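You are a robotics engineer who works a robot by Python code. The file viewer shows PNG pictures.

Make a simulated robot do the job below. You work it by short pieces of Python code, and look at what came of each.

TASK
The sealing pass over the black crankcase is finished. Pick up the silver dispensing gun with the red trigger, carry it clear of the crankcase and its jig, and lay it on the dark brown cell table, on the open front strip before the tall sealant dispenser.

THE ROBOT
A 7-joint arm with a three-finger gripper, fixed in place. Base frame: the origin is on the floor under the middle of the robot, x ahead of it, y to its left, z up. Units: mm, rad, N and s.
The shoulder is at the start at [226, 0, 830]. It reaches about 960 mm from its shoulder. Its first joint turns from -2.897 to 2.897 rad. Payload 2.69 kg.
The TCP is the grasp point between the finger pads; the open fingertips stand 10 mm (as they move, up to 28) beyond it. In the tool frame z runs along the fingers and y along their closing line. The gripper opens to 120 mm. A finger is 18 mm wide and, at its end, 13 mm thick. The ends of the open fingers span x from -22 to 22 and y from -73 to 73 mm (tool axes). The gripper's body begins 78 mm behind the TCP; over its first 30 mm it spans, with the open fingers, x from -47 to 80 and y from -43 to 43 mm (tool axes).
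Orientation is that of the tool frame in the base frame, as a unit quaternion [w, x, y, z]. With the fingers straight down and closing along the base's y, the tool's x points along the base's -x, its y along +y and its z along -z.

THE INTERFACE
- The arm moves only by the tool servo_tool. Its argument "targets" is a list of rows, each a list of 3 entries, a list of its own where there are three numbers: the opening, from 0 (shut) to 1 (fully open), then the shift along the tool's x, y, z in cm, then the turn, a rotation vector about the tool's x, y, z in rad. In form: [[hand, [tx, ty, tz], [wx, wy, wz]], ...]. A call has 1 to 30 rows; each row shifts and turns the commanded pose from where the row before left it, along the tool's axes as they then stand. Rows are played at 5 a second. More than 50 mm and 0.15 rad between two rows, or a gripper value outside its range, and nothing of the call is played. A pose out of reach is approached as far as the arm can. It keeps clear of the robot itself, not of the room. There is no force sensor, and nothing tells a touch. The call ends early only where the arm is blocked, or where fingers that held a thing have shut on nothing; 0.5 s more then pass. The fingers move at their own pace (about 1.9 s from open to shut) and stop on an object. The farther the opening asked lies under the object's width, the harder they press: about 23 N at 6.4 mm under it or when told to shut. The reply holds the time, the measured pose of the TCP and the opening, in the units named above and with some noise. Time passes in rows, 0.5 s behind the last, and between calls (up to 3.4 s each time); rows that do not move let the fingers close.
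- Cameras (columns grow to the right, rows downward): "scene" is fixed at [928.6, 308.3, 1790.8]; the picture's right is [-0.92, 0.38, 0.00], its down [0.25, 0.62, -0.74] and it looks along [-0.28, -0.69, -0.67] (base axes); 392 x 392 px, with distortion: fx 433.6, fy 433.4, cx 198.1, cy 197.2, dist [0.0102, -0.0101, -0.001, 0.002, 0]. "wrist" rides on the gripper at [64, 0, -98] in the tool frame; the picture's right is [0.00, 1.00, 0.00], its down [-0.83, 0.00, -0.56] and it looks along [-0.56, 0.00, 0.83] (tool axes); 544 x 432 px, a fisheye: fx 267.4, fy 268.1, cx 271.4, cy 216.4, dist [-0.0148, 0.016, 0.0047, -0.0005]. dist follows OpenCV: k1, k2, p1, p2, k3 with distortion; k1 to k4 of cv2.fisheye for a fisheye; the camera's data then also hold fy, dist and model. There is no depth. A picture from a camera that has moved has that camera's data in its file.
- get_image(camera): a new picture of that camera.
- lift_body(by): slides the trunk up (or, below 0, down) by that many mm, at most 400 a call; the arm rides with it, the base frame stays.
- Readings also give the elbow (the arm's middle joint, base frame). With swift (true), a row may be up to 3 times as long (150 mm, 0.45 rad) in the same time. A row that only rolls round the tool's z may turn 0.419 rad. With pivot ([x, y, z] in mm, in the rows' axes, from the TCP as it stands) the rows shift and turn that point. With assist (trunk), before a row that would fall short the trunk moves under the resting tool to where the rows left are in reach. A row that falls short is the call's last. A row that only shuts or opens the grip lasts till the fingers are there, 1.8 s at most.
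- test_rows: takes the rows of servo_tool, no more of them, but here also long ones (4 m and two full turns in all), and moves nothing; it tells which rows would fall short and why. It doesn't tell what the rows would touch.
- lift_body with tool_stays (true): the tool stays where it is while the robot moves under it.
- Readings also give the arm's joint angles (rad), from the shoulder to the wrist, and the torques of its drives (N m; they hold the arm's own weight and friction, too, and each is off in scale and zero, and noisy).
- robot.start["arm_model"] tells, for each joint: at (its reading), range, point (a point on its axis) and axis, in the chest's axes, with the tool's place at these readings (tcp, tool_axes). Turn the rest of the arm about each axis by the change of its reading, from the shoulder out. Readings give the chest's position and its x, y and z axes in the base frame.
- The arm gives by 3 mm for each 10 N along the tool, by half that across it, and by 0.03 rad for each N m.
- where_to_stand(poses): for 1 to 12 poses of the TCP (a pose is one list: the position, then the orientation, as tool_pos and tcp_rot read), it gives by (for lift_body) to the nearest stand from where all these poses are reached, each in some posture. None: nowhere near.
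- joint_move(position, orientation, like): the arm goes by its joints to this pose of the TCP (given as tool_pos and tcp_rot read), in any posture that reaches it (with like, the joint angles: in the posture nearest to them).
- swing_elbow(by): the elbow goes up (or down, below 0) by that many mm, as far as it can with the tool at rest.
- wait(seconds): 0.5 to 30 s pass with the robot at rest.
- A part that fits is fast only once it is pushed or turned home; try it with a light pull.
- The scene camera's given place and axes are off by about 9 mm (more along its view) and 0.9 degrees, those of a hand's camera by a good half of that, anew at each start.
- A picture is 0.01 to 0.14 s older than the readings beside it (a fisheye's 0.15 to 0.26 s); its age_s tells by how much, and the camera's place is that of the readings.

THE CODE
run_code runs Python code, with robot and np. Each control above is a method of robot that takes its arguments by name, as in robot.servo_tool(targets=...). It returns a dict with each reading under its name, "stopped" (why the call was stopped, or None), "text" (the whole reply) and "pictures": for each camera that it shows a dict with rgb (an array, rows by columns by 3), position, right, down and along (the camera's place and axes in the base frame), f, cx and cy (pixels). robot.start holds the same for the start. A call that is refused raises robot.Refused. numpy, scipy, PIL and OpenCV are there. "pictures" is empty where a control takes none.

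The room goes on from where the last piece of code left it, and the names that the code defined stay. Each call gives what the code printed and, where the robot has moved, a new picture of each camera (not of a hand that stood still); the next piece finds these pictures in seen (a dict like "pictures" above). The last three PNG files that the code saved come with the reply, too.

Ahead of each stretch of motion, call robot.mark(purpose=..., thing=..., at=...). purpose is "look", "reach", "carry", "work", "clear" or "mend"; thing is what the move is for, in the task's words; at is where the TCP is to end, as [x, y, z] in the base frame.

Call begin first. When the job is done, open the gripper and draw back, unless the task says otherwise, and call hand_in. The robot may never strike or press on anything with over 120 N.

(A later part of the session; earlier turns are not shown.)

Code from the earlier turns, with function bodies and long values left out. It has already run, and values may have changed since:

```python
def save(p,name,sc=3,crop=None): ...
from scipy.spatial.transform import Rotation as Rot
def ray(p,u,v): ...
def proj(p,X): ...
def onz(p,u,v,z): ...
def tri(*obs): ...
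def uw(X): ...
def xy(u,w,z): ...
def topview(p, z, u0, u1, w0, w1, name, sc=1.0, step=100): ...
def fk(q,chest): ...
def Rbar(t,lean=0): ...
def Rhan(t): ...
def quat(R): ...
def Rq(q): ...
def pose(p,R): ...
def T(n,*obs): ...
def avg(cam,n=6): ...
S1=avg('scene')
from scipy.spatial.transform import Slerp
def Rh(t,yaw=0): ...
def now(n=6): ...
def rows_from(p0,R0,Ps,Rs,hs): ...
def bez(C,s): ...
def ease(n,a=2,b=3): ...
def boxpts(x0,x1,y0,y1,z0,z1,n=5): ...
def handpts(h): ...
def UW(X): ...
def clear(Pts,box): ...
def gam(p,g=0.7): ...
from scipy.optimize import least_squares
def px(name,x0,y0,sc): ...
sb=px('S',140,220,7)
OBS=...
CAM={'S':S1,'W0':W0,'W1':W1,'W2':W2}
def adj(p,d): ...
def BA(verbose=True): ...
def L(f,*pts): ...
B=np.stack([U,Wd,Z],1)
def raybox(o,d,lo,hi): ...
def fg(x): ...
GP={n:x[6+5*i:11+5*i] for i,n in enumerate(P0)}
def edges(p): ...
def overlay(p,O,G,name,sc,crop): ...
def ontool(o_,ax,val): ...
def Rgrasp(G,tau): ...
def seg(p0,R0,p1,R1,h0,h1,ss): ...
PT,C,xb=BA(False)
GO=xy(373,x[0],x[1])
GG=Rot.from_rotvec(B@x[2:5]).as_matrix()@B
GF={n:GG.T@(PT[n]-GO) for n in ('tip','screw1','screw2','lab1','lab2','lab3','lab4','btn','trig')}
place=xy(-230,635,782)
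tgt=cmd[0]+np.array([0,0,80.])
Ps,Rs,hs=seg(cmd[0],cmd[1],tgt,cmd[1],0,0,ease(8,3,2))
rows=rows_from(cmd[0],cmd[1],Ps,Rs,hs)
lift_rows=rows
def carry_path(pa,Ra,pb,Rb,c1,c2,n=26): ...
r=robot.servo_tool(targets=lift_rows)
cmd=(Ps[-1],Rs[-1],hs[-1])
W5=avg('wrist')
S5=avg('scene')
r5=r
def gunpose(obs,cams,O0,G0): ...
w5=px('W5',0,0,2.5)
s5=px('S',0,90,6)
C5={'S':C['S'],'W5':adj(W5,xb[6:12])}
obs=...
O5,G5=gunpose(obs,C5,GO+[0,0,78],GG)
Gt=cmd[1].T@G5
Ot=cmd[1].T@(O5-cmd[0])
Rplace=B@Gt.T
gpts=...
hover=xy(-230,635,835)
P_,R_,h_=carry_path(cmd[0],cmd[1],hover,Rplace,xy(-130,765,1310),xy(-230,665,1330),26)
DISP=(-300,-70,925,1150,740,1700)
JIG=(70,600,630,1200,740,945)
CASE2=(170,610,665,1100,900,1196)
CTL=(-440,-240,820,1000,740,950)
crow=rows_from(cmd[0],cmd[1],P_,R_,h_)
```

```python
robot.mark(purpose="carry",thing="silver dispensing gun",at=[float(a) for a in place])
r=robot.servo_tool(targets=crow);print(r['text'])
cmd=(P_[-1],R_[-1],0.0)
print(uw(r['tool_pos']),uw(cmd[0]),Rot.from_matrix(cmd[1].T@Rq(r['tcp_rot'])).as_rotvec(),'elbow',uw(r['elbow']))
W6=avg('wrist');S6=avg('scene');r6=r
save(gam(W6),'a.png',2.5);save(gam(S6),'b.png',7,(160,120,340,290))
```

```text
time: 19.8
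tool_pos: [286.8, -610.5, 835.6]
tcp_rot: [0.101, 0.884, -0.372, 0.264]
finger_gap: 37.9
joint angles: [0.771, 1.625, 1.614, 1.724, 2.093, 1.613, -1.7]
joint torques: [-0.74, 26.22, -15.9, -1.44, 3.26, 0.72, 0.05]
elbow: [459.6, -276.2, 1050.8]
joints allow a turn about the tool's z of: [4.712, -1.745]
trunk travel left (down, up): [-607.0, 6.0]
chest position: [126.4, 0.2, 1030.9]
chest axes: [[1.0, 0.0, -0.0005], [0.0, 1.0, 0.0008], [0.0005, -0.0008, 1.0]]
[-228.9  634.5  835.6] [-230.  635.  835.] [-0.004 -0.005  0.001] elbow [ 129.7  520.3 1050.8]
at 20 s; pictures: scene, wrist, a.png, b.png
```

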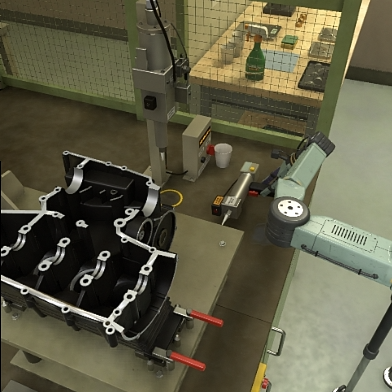

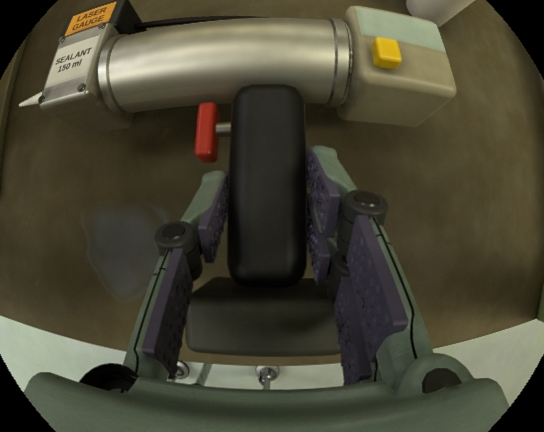

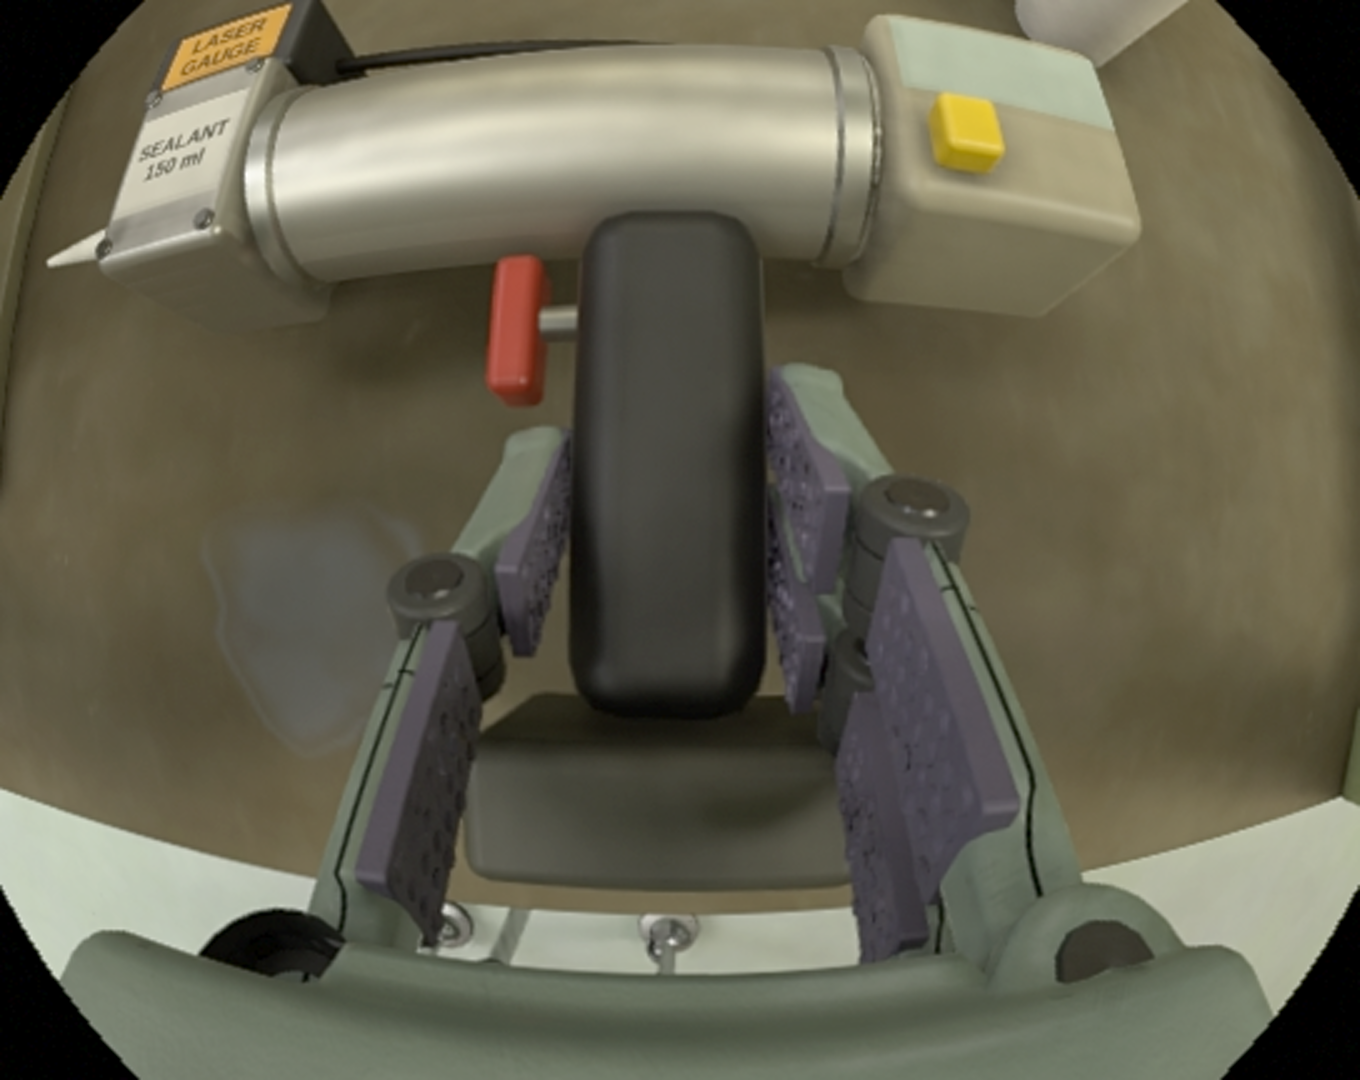

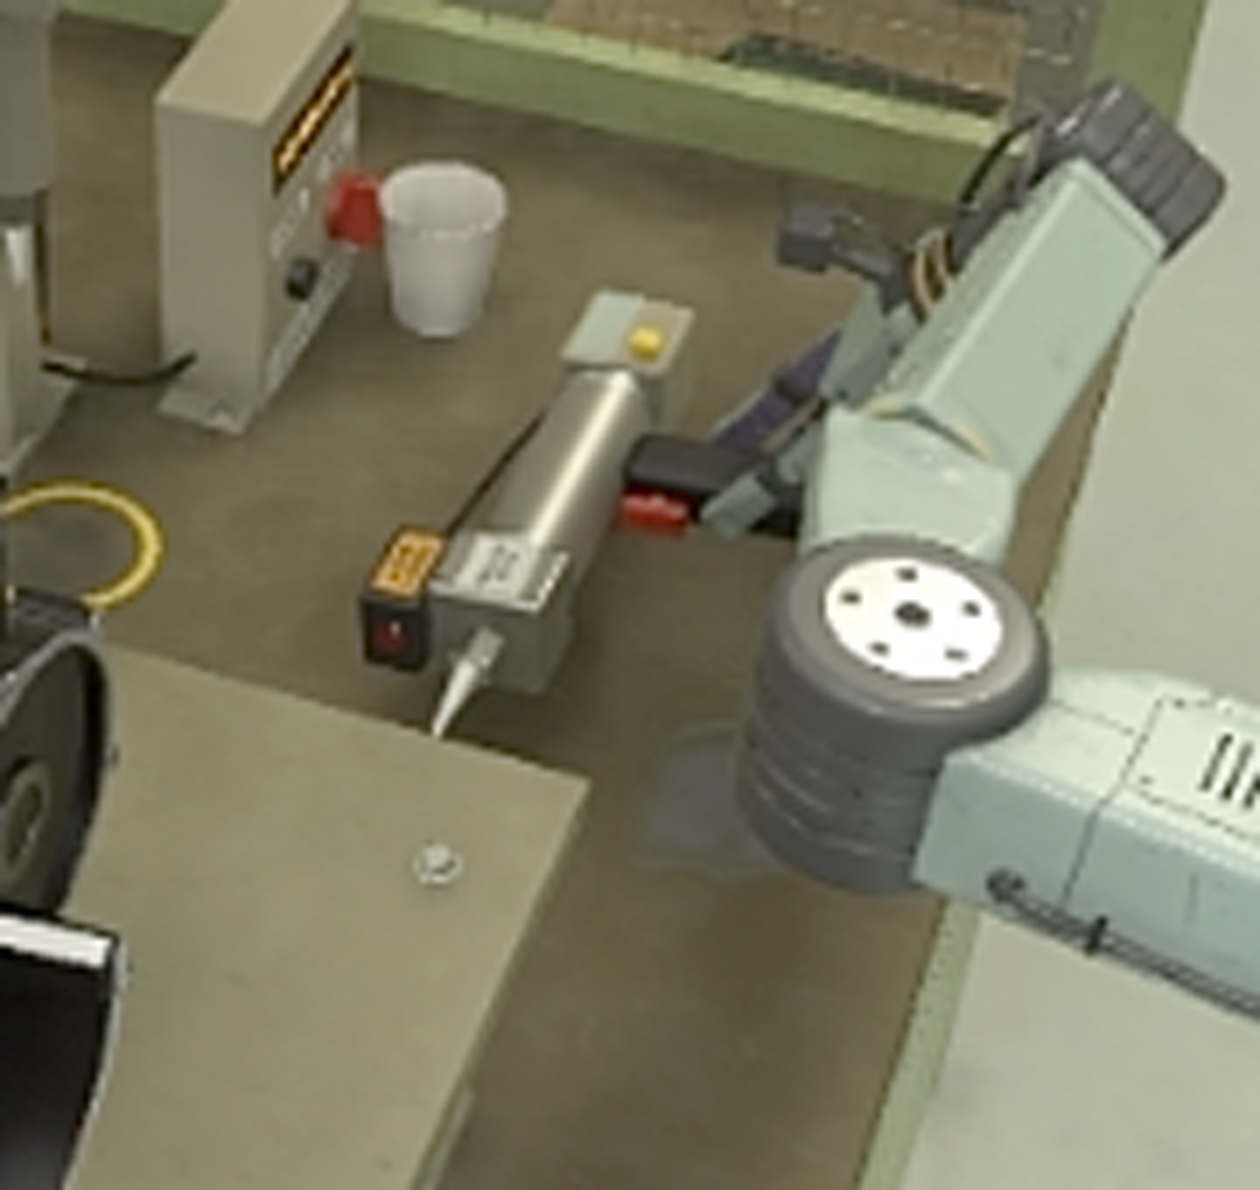

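```python
w6=px('W6',0,0,2.5);s6=px('S',160,120,7)
CAM['W6']=W6;CAM['W5']=W5
OBS['tb_fence2']+=[w6(1342,795,1),w5(1327,706,1)]
OBS['tb_fence1']+=[w5(1331,672,1)]
OBS['tb_stain1']=[w6(308,754,2),sb(972,135,1.5),w5(1090,692,1.5)]
OBS['tb_stain2']=[w6(205,537,2),sb(775,160,1.5)]
for n,o_ in dict(h1=w5(407,436),h2=w5(276,442),h5=w5(280,652),h6=w5(221,635),h7=w5(184,623),h8=w5(173,643),h9=w5(177,451),h15=w5(985,401),cuptop=w5(1321,449),foot1=w5(1208,356),foot2=w5(1212,394),ctl1=w5(1324,326)).items():OBS[n].append(o_)
OBS['g6btn']=[w6(971,119,1),s6(646,337,.7)];OBS['g6trig']=[w6(518,331,1.5),s6(655,514,.7)]
OBS['g6lab1']=[w6(184,38),s6(373,585,.7)];OBS['g6lab2']=[w6(292,3),s6(405,530,.7)];OBS['g6lab3']=[w6(270,53),s6(443,538,.7)];OBS['g6lab4']=[w6(161,90),s6(412,595,.7)]
PT,C,xb2=BA(False)
for n in PT:
    if n[:2] in('tb','g6','fo','cu') or n=='h1':print(n,uw(PT[n]),[round(float(np.linalg.norm(proj(C[o[0]],PT[n])[0]-o[1:3])),1) for o in OBS[n]])
for z in (730,740,750,760):
    print(z,'edge W6',[uw(onz(C['W6'],*w6(*p)[1:3],z))[:2] for p in((100,823),(300,877),(660,913),(1100,870),(1300,808))],'scene',[uw(onz(C['S'],*sb(*p)[1:3],z))[:2] for p in((1118,97),(1000,490),(920,720))],'W5',[uw(onz(C['W5'],*w5(*p)[1:3],z))[:2] for p in((1050,742),(1200,724))])
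obs=[('tip',w6(48,264)),('screw1',w6(106,248)),('screw2',w6(205,218)),('btn',w6(971,119,1)),('trig',w6(518,331,1.5)),('lab1',w6(184,38)),('lab2',w6(292,3)),('lab3',w6(270,53)),('lab4',w6(161,90))]
O6,G6=gunpose(obs,C,cmd[0]+cmd[1]@Ot,B)
print(uw(O6),np.degrees(B.T@Rot.from_matrix(G6@B.T).as_rotvec()),'tcp in gun',G6.T@(np.array(r6['tool_pos'])-O6))
overlay(C['W6'],O6,G6,'a.png',2.5,(0,0,544,432))
q=dict(C['S']);q['rgb']=S6['rgb'];overlay(q,O6,G6,'b.png',10,(195,145,295,245))
print(robot.get_image(camera='wrist')['text'])
```

```text
scene [-2.7    0.866 -0.692 -0.007  0.008  0.011] wrist [ 3.01  -0.72   0.445 -0.008 -0.004  0.004] sd [0.71  1.408 2.506 0.003 0.002 0.003] cost 36.958186129408176
h1 [ 472.8  785.8 1193.1] [0.1, 0.4, 0.6, 0.5]
tb_post1 [615.7 582.8 741.9] [0.5, 0.6]
tb_post2 [615.7 627.2 741.9] [0.4, 0.6]
foot1 [-266.1  968.8  740.9] [0.5, 0.5, 0.0]
foot2 [-264.9  918.8  743. ] [0.4, 0.6, 0.5]
cuptop [-403.7  856.7  817.6] [0.0, 0.2, 0.1]
tb_fence1 [-564.1  547.4  741.9] [0.5, 0.4, 0.7]
tb_fence2 [-566.2  499.8  741.9] [0.3, 0.1, 0.2, 0.4]
tb_stain1 [-91.7 553.1 742.1] [1.0, 1.6, 1.9]
tb_stain2 [-47.4 633.6 742.1] [0.4, 0.8]
g6btn [-287.4  710.4  850.6] [0.0, 0.1]
g6trig [-198.6  676.5  818.1] [0.0, 0.0]
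g6lab1 [-88.5 780.3 831.8] [0.0, 0.1]
g6lab2 [-128.5  778.6  831.7] [0.0, 0.2]
g6lab3 [-127.7  758.9  833.3] [0.0, 0.4]
g6lab4 [-87.2 760.3 832.8] [0.0, 0.1]
730 edge W6 [array([ 66.7, 488.5]), array([-67.6, 488.4]), array([-222.3,  490.6]), array([-408.7,  489.5]), array([-544.9,  493.2])] scene [array([-159. ,  498.6]), array([ 81.7, 496.6]), array([200.2, 499.7])] W5 [array([-45.9, 495.1]), array([-292.2,  496.5])]
740 edge W6 [array([ 53.1, 495.1]), array([-75.2, 495. ]), array([-222.8,  497.1]), array([-400.9,  496.1]), array([-530.9,  499.6])] scene [array([-149.2,  498. ]), array([ 89.2, 496.1]), array([206.5, 499.1])] W5 [array([-39.9, 499. ]), array([-282.7,  500.3])]
750 edge W6 [array([ 39.5, 501.7]), array([-82.7, 501.6]), array([-223.4,  503.6]), array([-393. ,  502.6]), array([-516.9,  506. ])] scene [array([-139.4,  497.5]), array([ 96.7, 495.5]), array([212.9, 498.6])] W5 [array([-33.9, 502.9]), array([-273.1,  504.2])]
760 edge W6 [array([ 25.9, 508.3]), array([-90.3, 508.2]), array([-224. ,  510.1]), array([-385.2,  509.2]), array([-502.9,  512.4])] scene [array([-129.7,  496.9]), array([104.2, 495. ]), array([219.3, 498. ])] W5 [array([-28. , 506.8]), array([-263.5,  508.1])]
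res [ 1.5 -0.5 -1.4 -0.5  0.2 -0.3  0.2  0.5  0.2 -0.9 -2.6  0.3 -0.1 -0.7  3.6  0.7 -0.5  2.2]
[-230.2  723.1  813. ] [ 4.75   0.371 -0.531] tcp in gun [  0.591 -90.189  15.151]
taken
at 20 s; pictures: a.png, b.png
```

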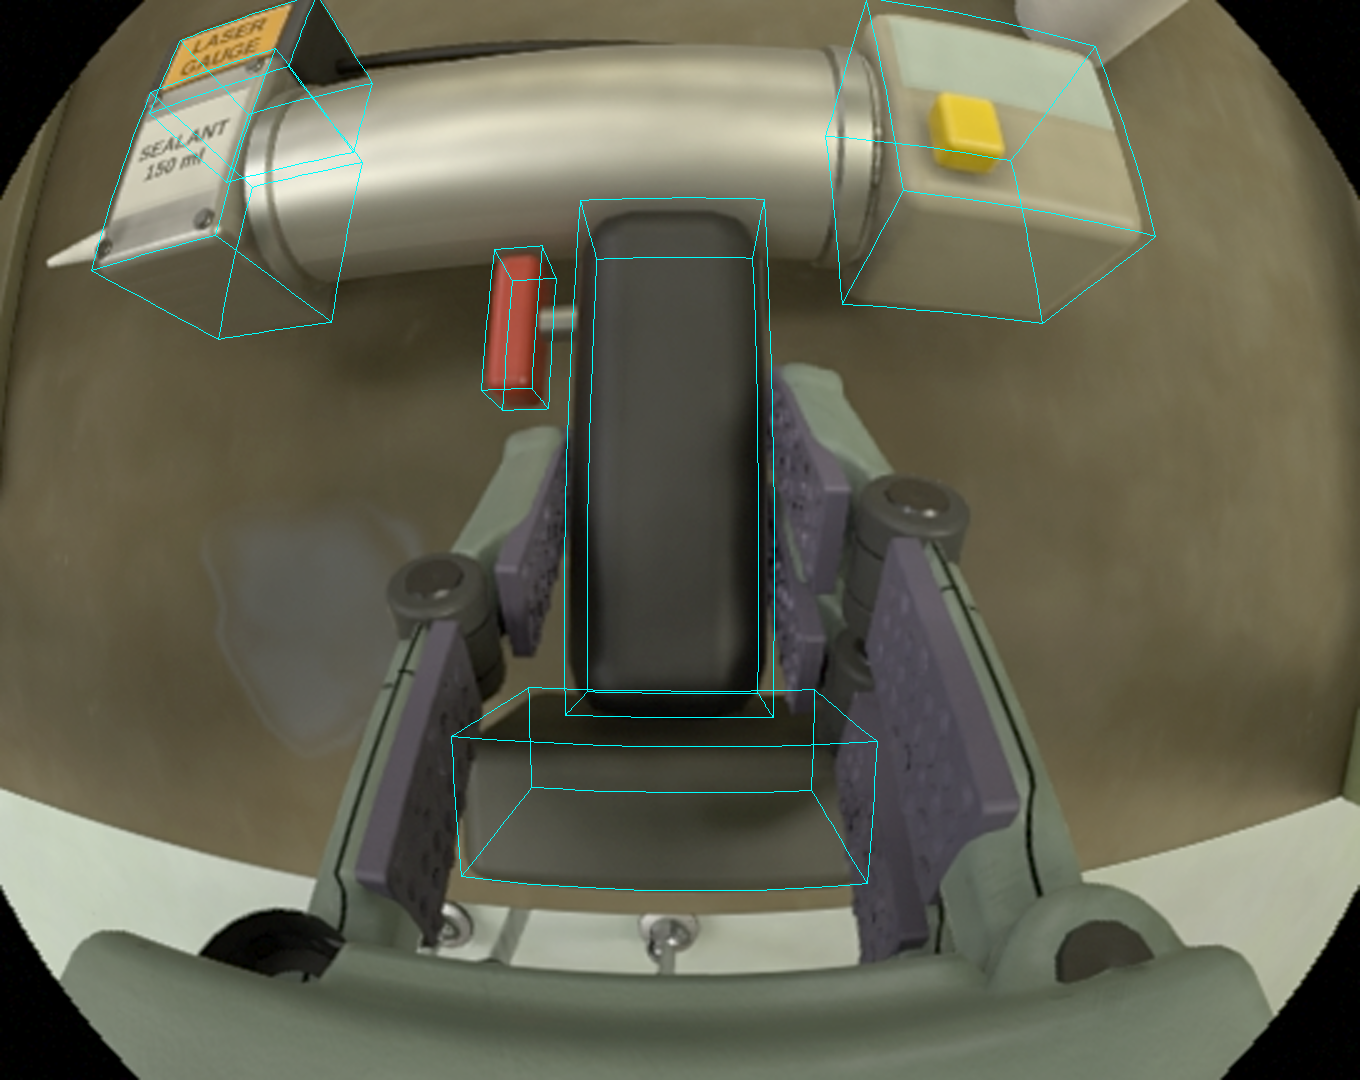

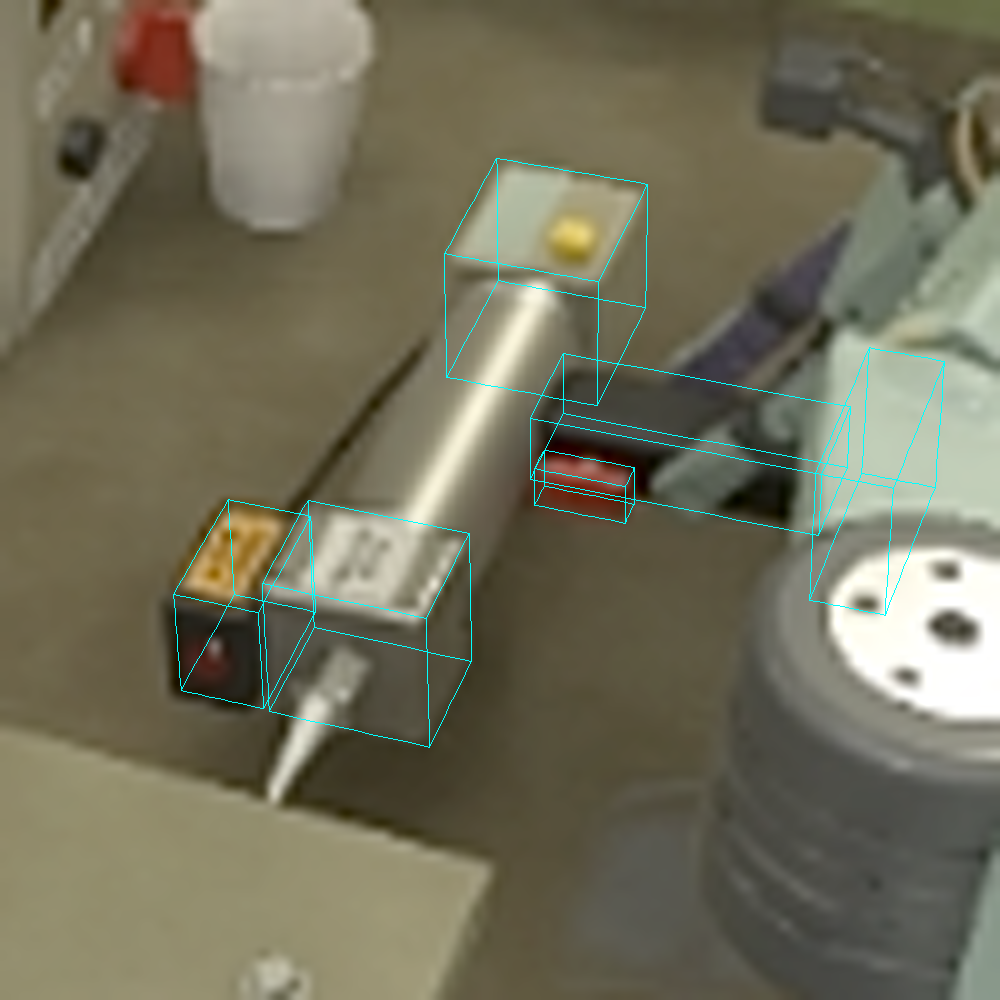

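```python
rv=Rot.from_matrix(G6@B.T).as_rotvec();rv[2]=0
Rend=Rot.from_rotvec(-0.8*rv).as_matrix()@cmd[1]
tgt=xy(-230,635,782.5)
ss=np.cumsum([6,11,12,9,6,4,2.5,2]);ss=ss/ss[-1]
Ps,Rs,hs=seg(cmd[0],cmd[1],tgt,Rend,0,0,ss)
_,Rs,_=seg(cmd[0],cmd[1],tgt,Rend,0,0,np.minimum(1,ss/0.8))
rows=rows_from(cmd[0],cmd[1],Ps,Rs,hs)
t=robot.test_rows(targets=rows)['text'];print(t)
if 'every row' in t:
    robot.mark(purpose="carry",thing="silver dispensing gun",at=[float(a) for a in tgt])
    r=robot.servo_tool(targets=rows);print(r['text'])
    cmd=(Ps[-1],Rs[-1],0.0)
    print(uw(r['tool_pos']),uw(cmd[0]),Rot.from_matrix(cmd[1].T@Rq(r['tcp_rot'])).as_rotvec(),'elbow',uw(r['elbow']))
    W7=avg('wrist');S7=avg('scene');r7=r
    save(gam(W7),'a.png',2.5);save(gam(S7),'b.png',7,(160,120,340,290))
```

```text
every row is in reach
time: 21.7
tool_pos: [288.7, -612.7, 786.5]
tcp_rot: [0.12, 0.872, -0.366, 0.302]
finger_gap: 37.9
joint angles: [0.785, 1.571, 1.723, 1.749, 2.246, 1.569, -1.796]
joint torques: [-0.96, 22.41, -12.83, -0.64, 2.18, 1.02, 0.07]
elbow: [459.3, -277.5, 1026.1]
joints allow a turn about the tool's z of: [5.061, -1.745]
trunk travel left (down, up): [-607.0, 6.0]
chest position: [126.2, 0.4, 1031.0]
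chest axes: [[1.0, 0.0, -0.0003], [0.0, 1.0, 0.0005], [0.0003, -0.0005, 1.0]]
[-229.1  637.4  786.5] [-230.   635.   782.5] [-0.006  0.018  0.001] elbow [ 128.6  521.  1026.1]
at 22 s; pictures: scene, wrist, a.png, b.png
```

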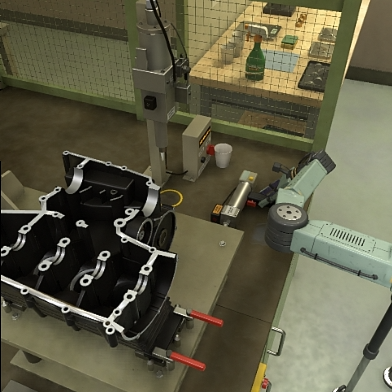

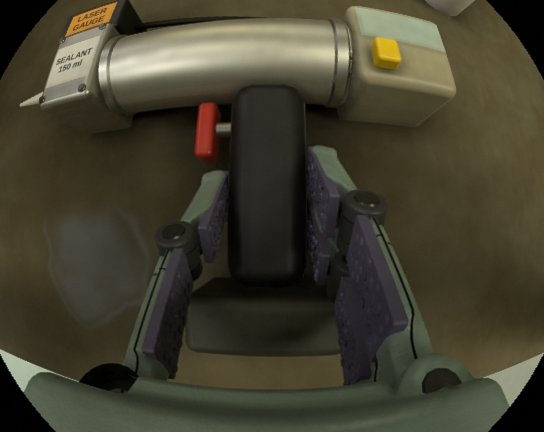

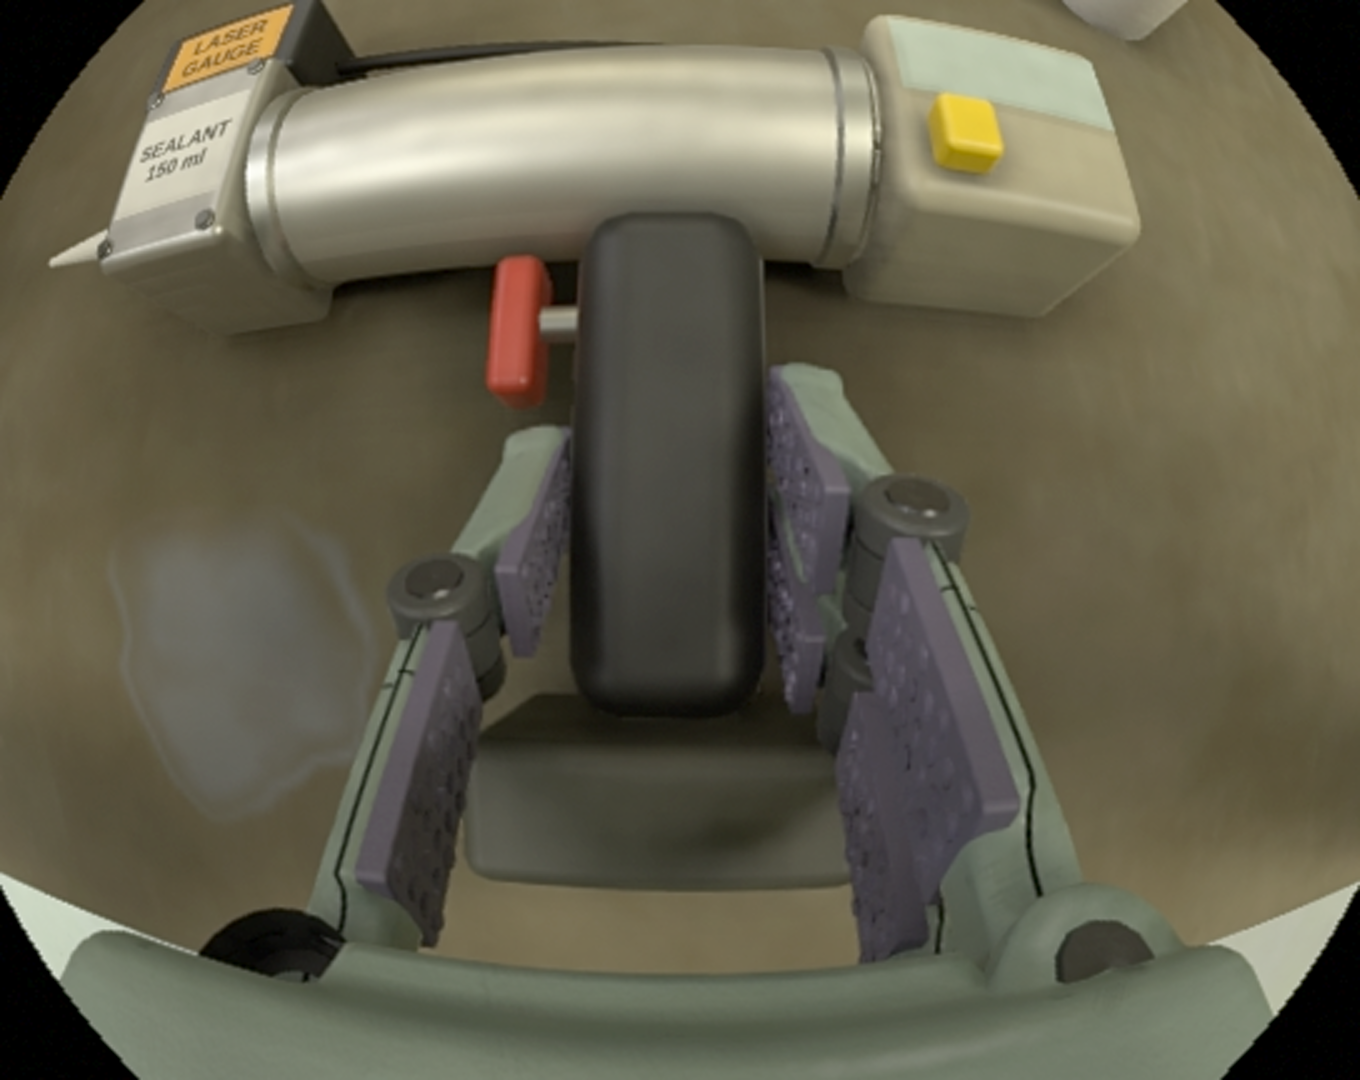

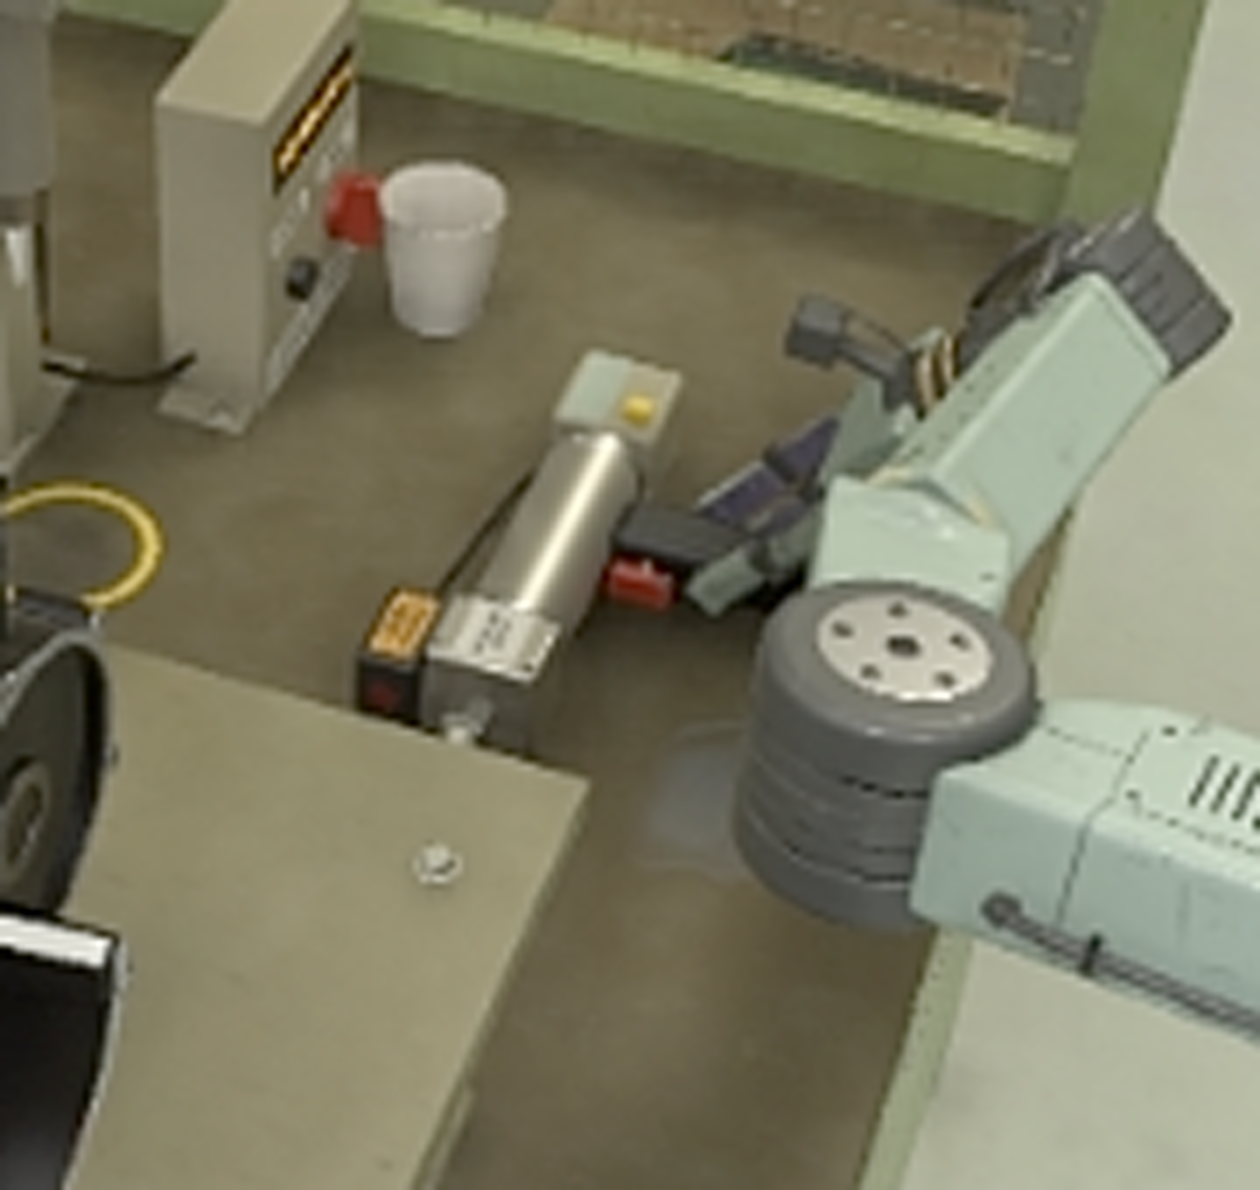

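```python
pa=xy(-229.6,636.3,785.8);pend=xy(-230,615,940)
Ps=[pa,pa];Rs=[cmd[1]]*2;hs=[0.40,0.62]
ss=ease(8,2,2)
Ps+=[bez([pa,pa+np.array([0,0,90]),pend],a) for a in ss];Rs+=[cmd[1]]*8;hs+=[min(1,0.62+0.45*a) for a in ss]
rows=rows_from(cmd[0],cmd[1],Ps,Rs,hs)
t=robot.test_rows(targets=rows)['text'];print(t)
if 'every row' in t:
    robot.mark(purpose="clear",thing="silver dispensing gun",at=[float(a) for a in pend])
    r=robot.servo_tool(targets=rows);print(r['text'])
    cmd=(Ps[-1],Rs[-1],1.0)
    print(uw(r['tool_pos']),'elbow',uw(r['elbow']))
    W8=avg('wrist');S8=avg('scene')
    save(gam(W8),'a.png',2.5);save(gam(S8),'b.png',3)
    d=np.abs(S8['rgb'].astype(float)/S8['rgb'][:120].mean()-S1['rgb'].astype(float)/S1['rgb'][:120].mean())*200
    save(np.clip(d,0,255),'c.png',2.5)
```

```text
every row is in reach
time: 24.6
tool_pos: [273.4, -596.2, 943.1]
tcp_rot: [0.116, 0.876, -0.364, 0.293]
finger_gap: 119.1
joint angles: [0.775, 1.784, 1.485, 1.766, 1.981, 1.731, -1.702]
joint torques: [-0.99, 18.9, -10.75, -2.58, 0.83, 0.15, -0.06]
elbow: [452.5, -271.1, 1108.4]
joints allow a turn about the tool's z of: [4.712, -1.396]
trunk travel left (down, up): [-607.0, 6.0]
chest position: [125.9, -0.9, 1030.8]
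chest axes: [[1.0, 0.0, 0.0], [0.0, 1.0, 0.0], [0.0, 0.0, 1.0]]
[-228.3  614.9  943.1] elbow [ 128.3  511.7 1108.4]
at 25 s; pictures: scene, wrist, a.png, b.png, c.png
```

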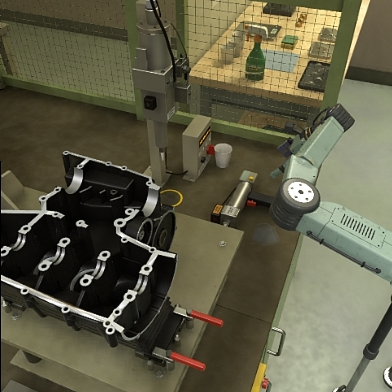

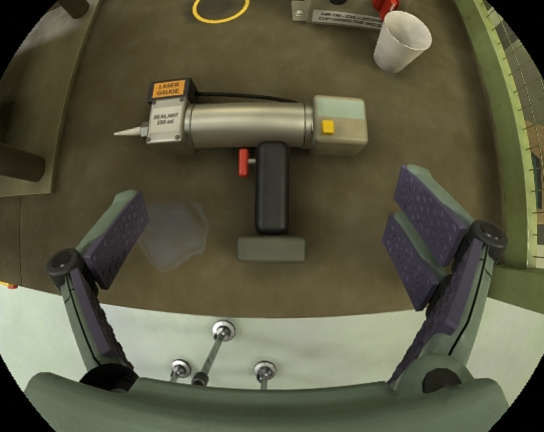

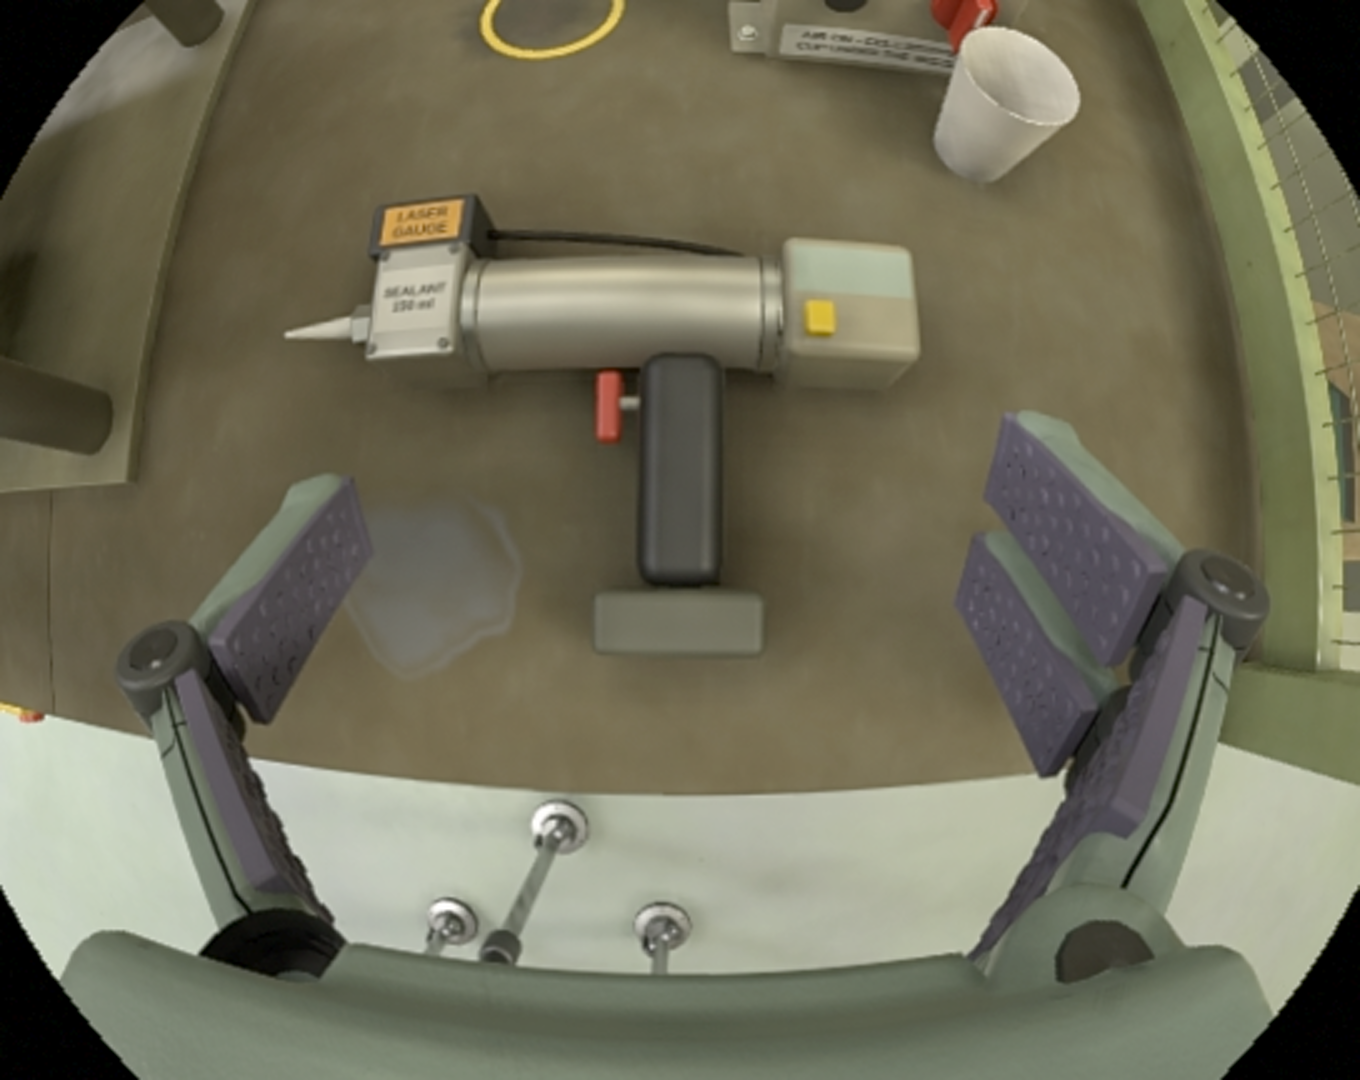

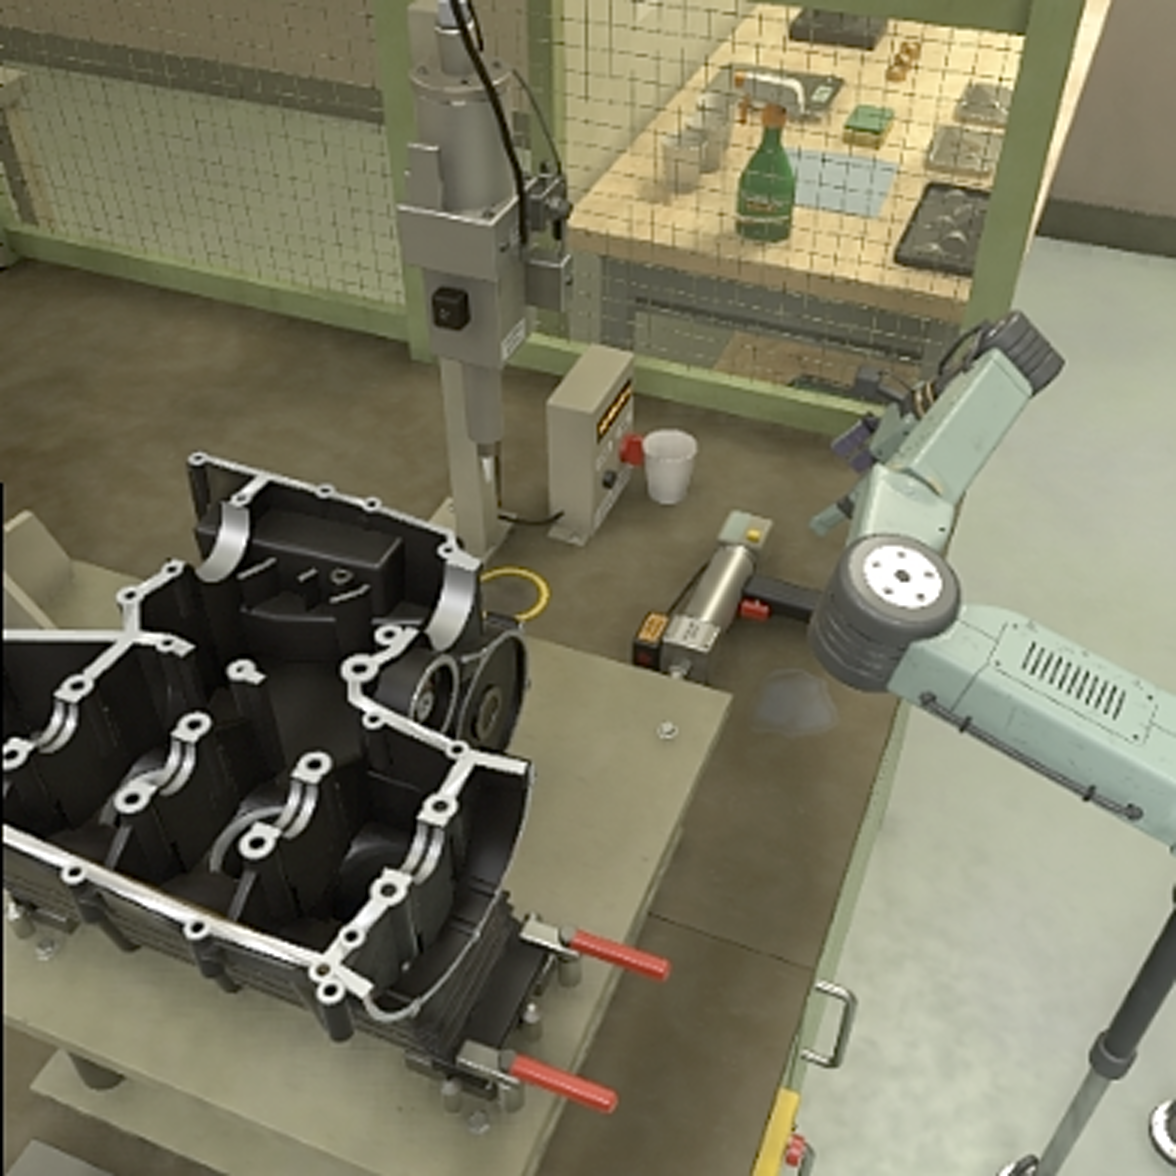

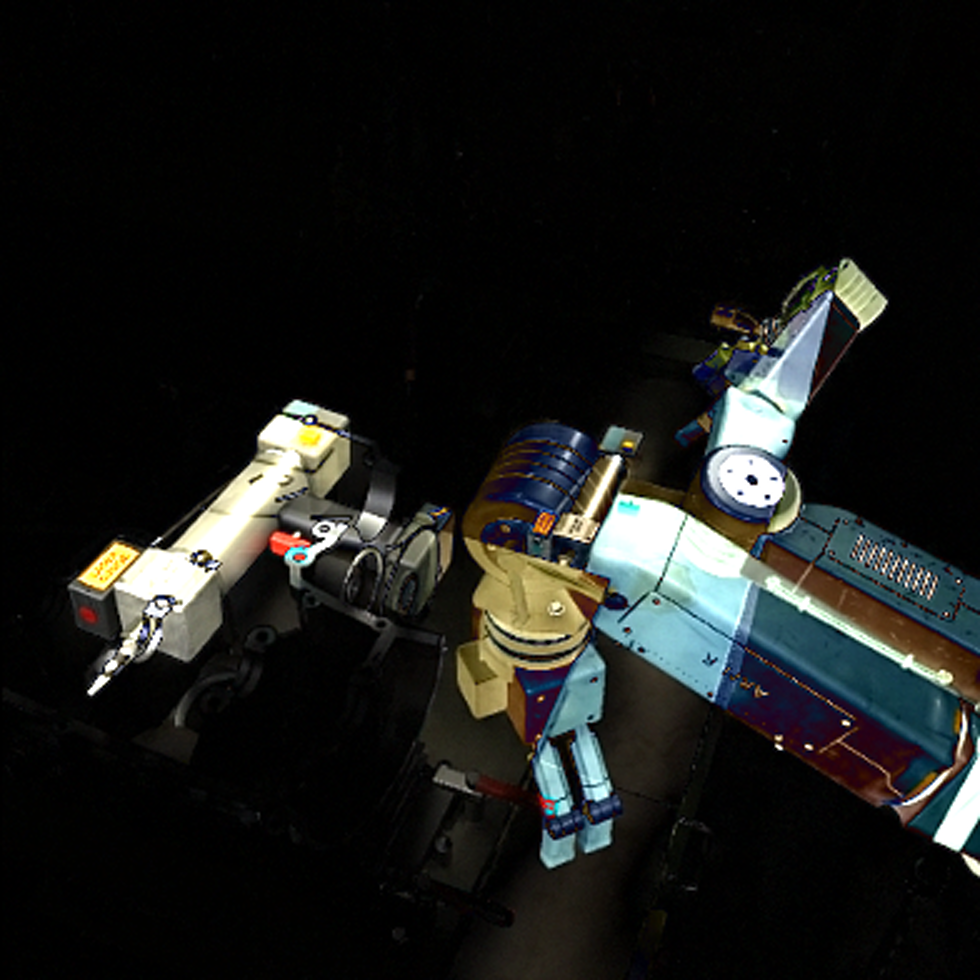

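Request:
hand_in()

```text
Handed in.
```

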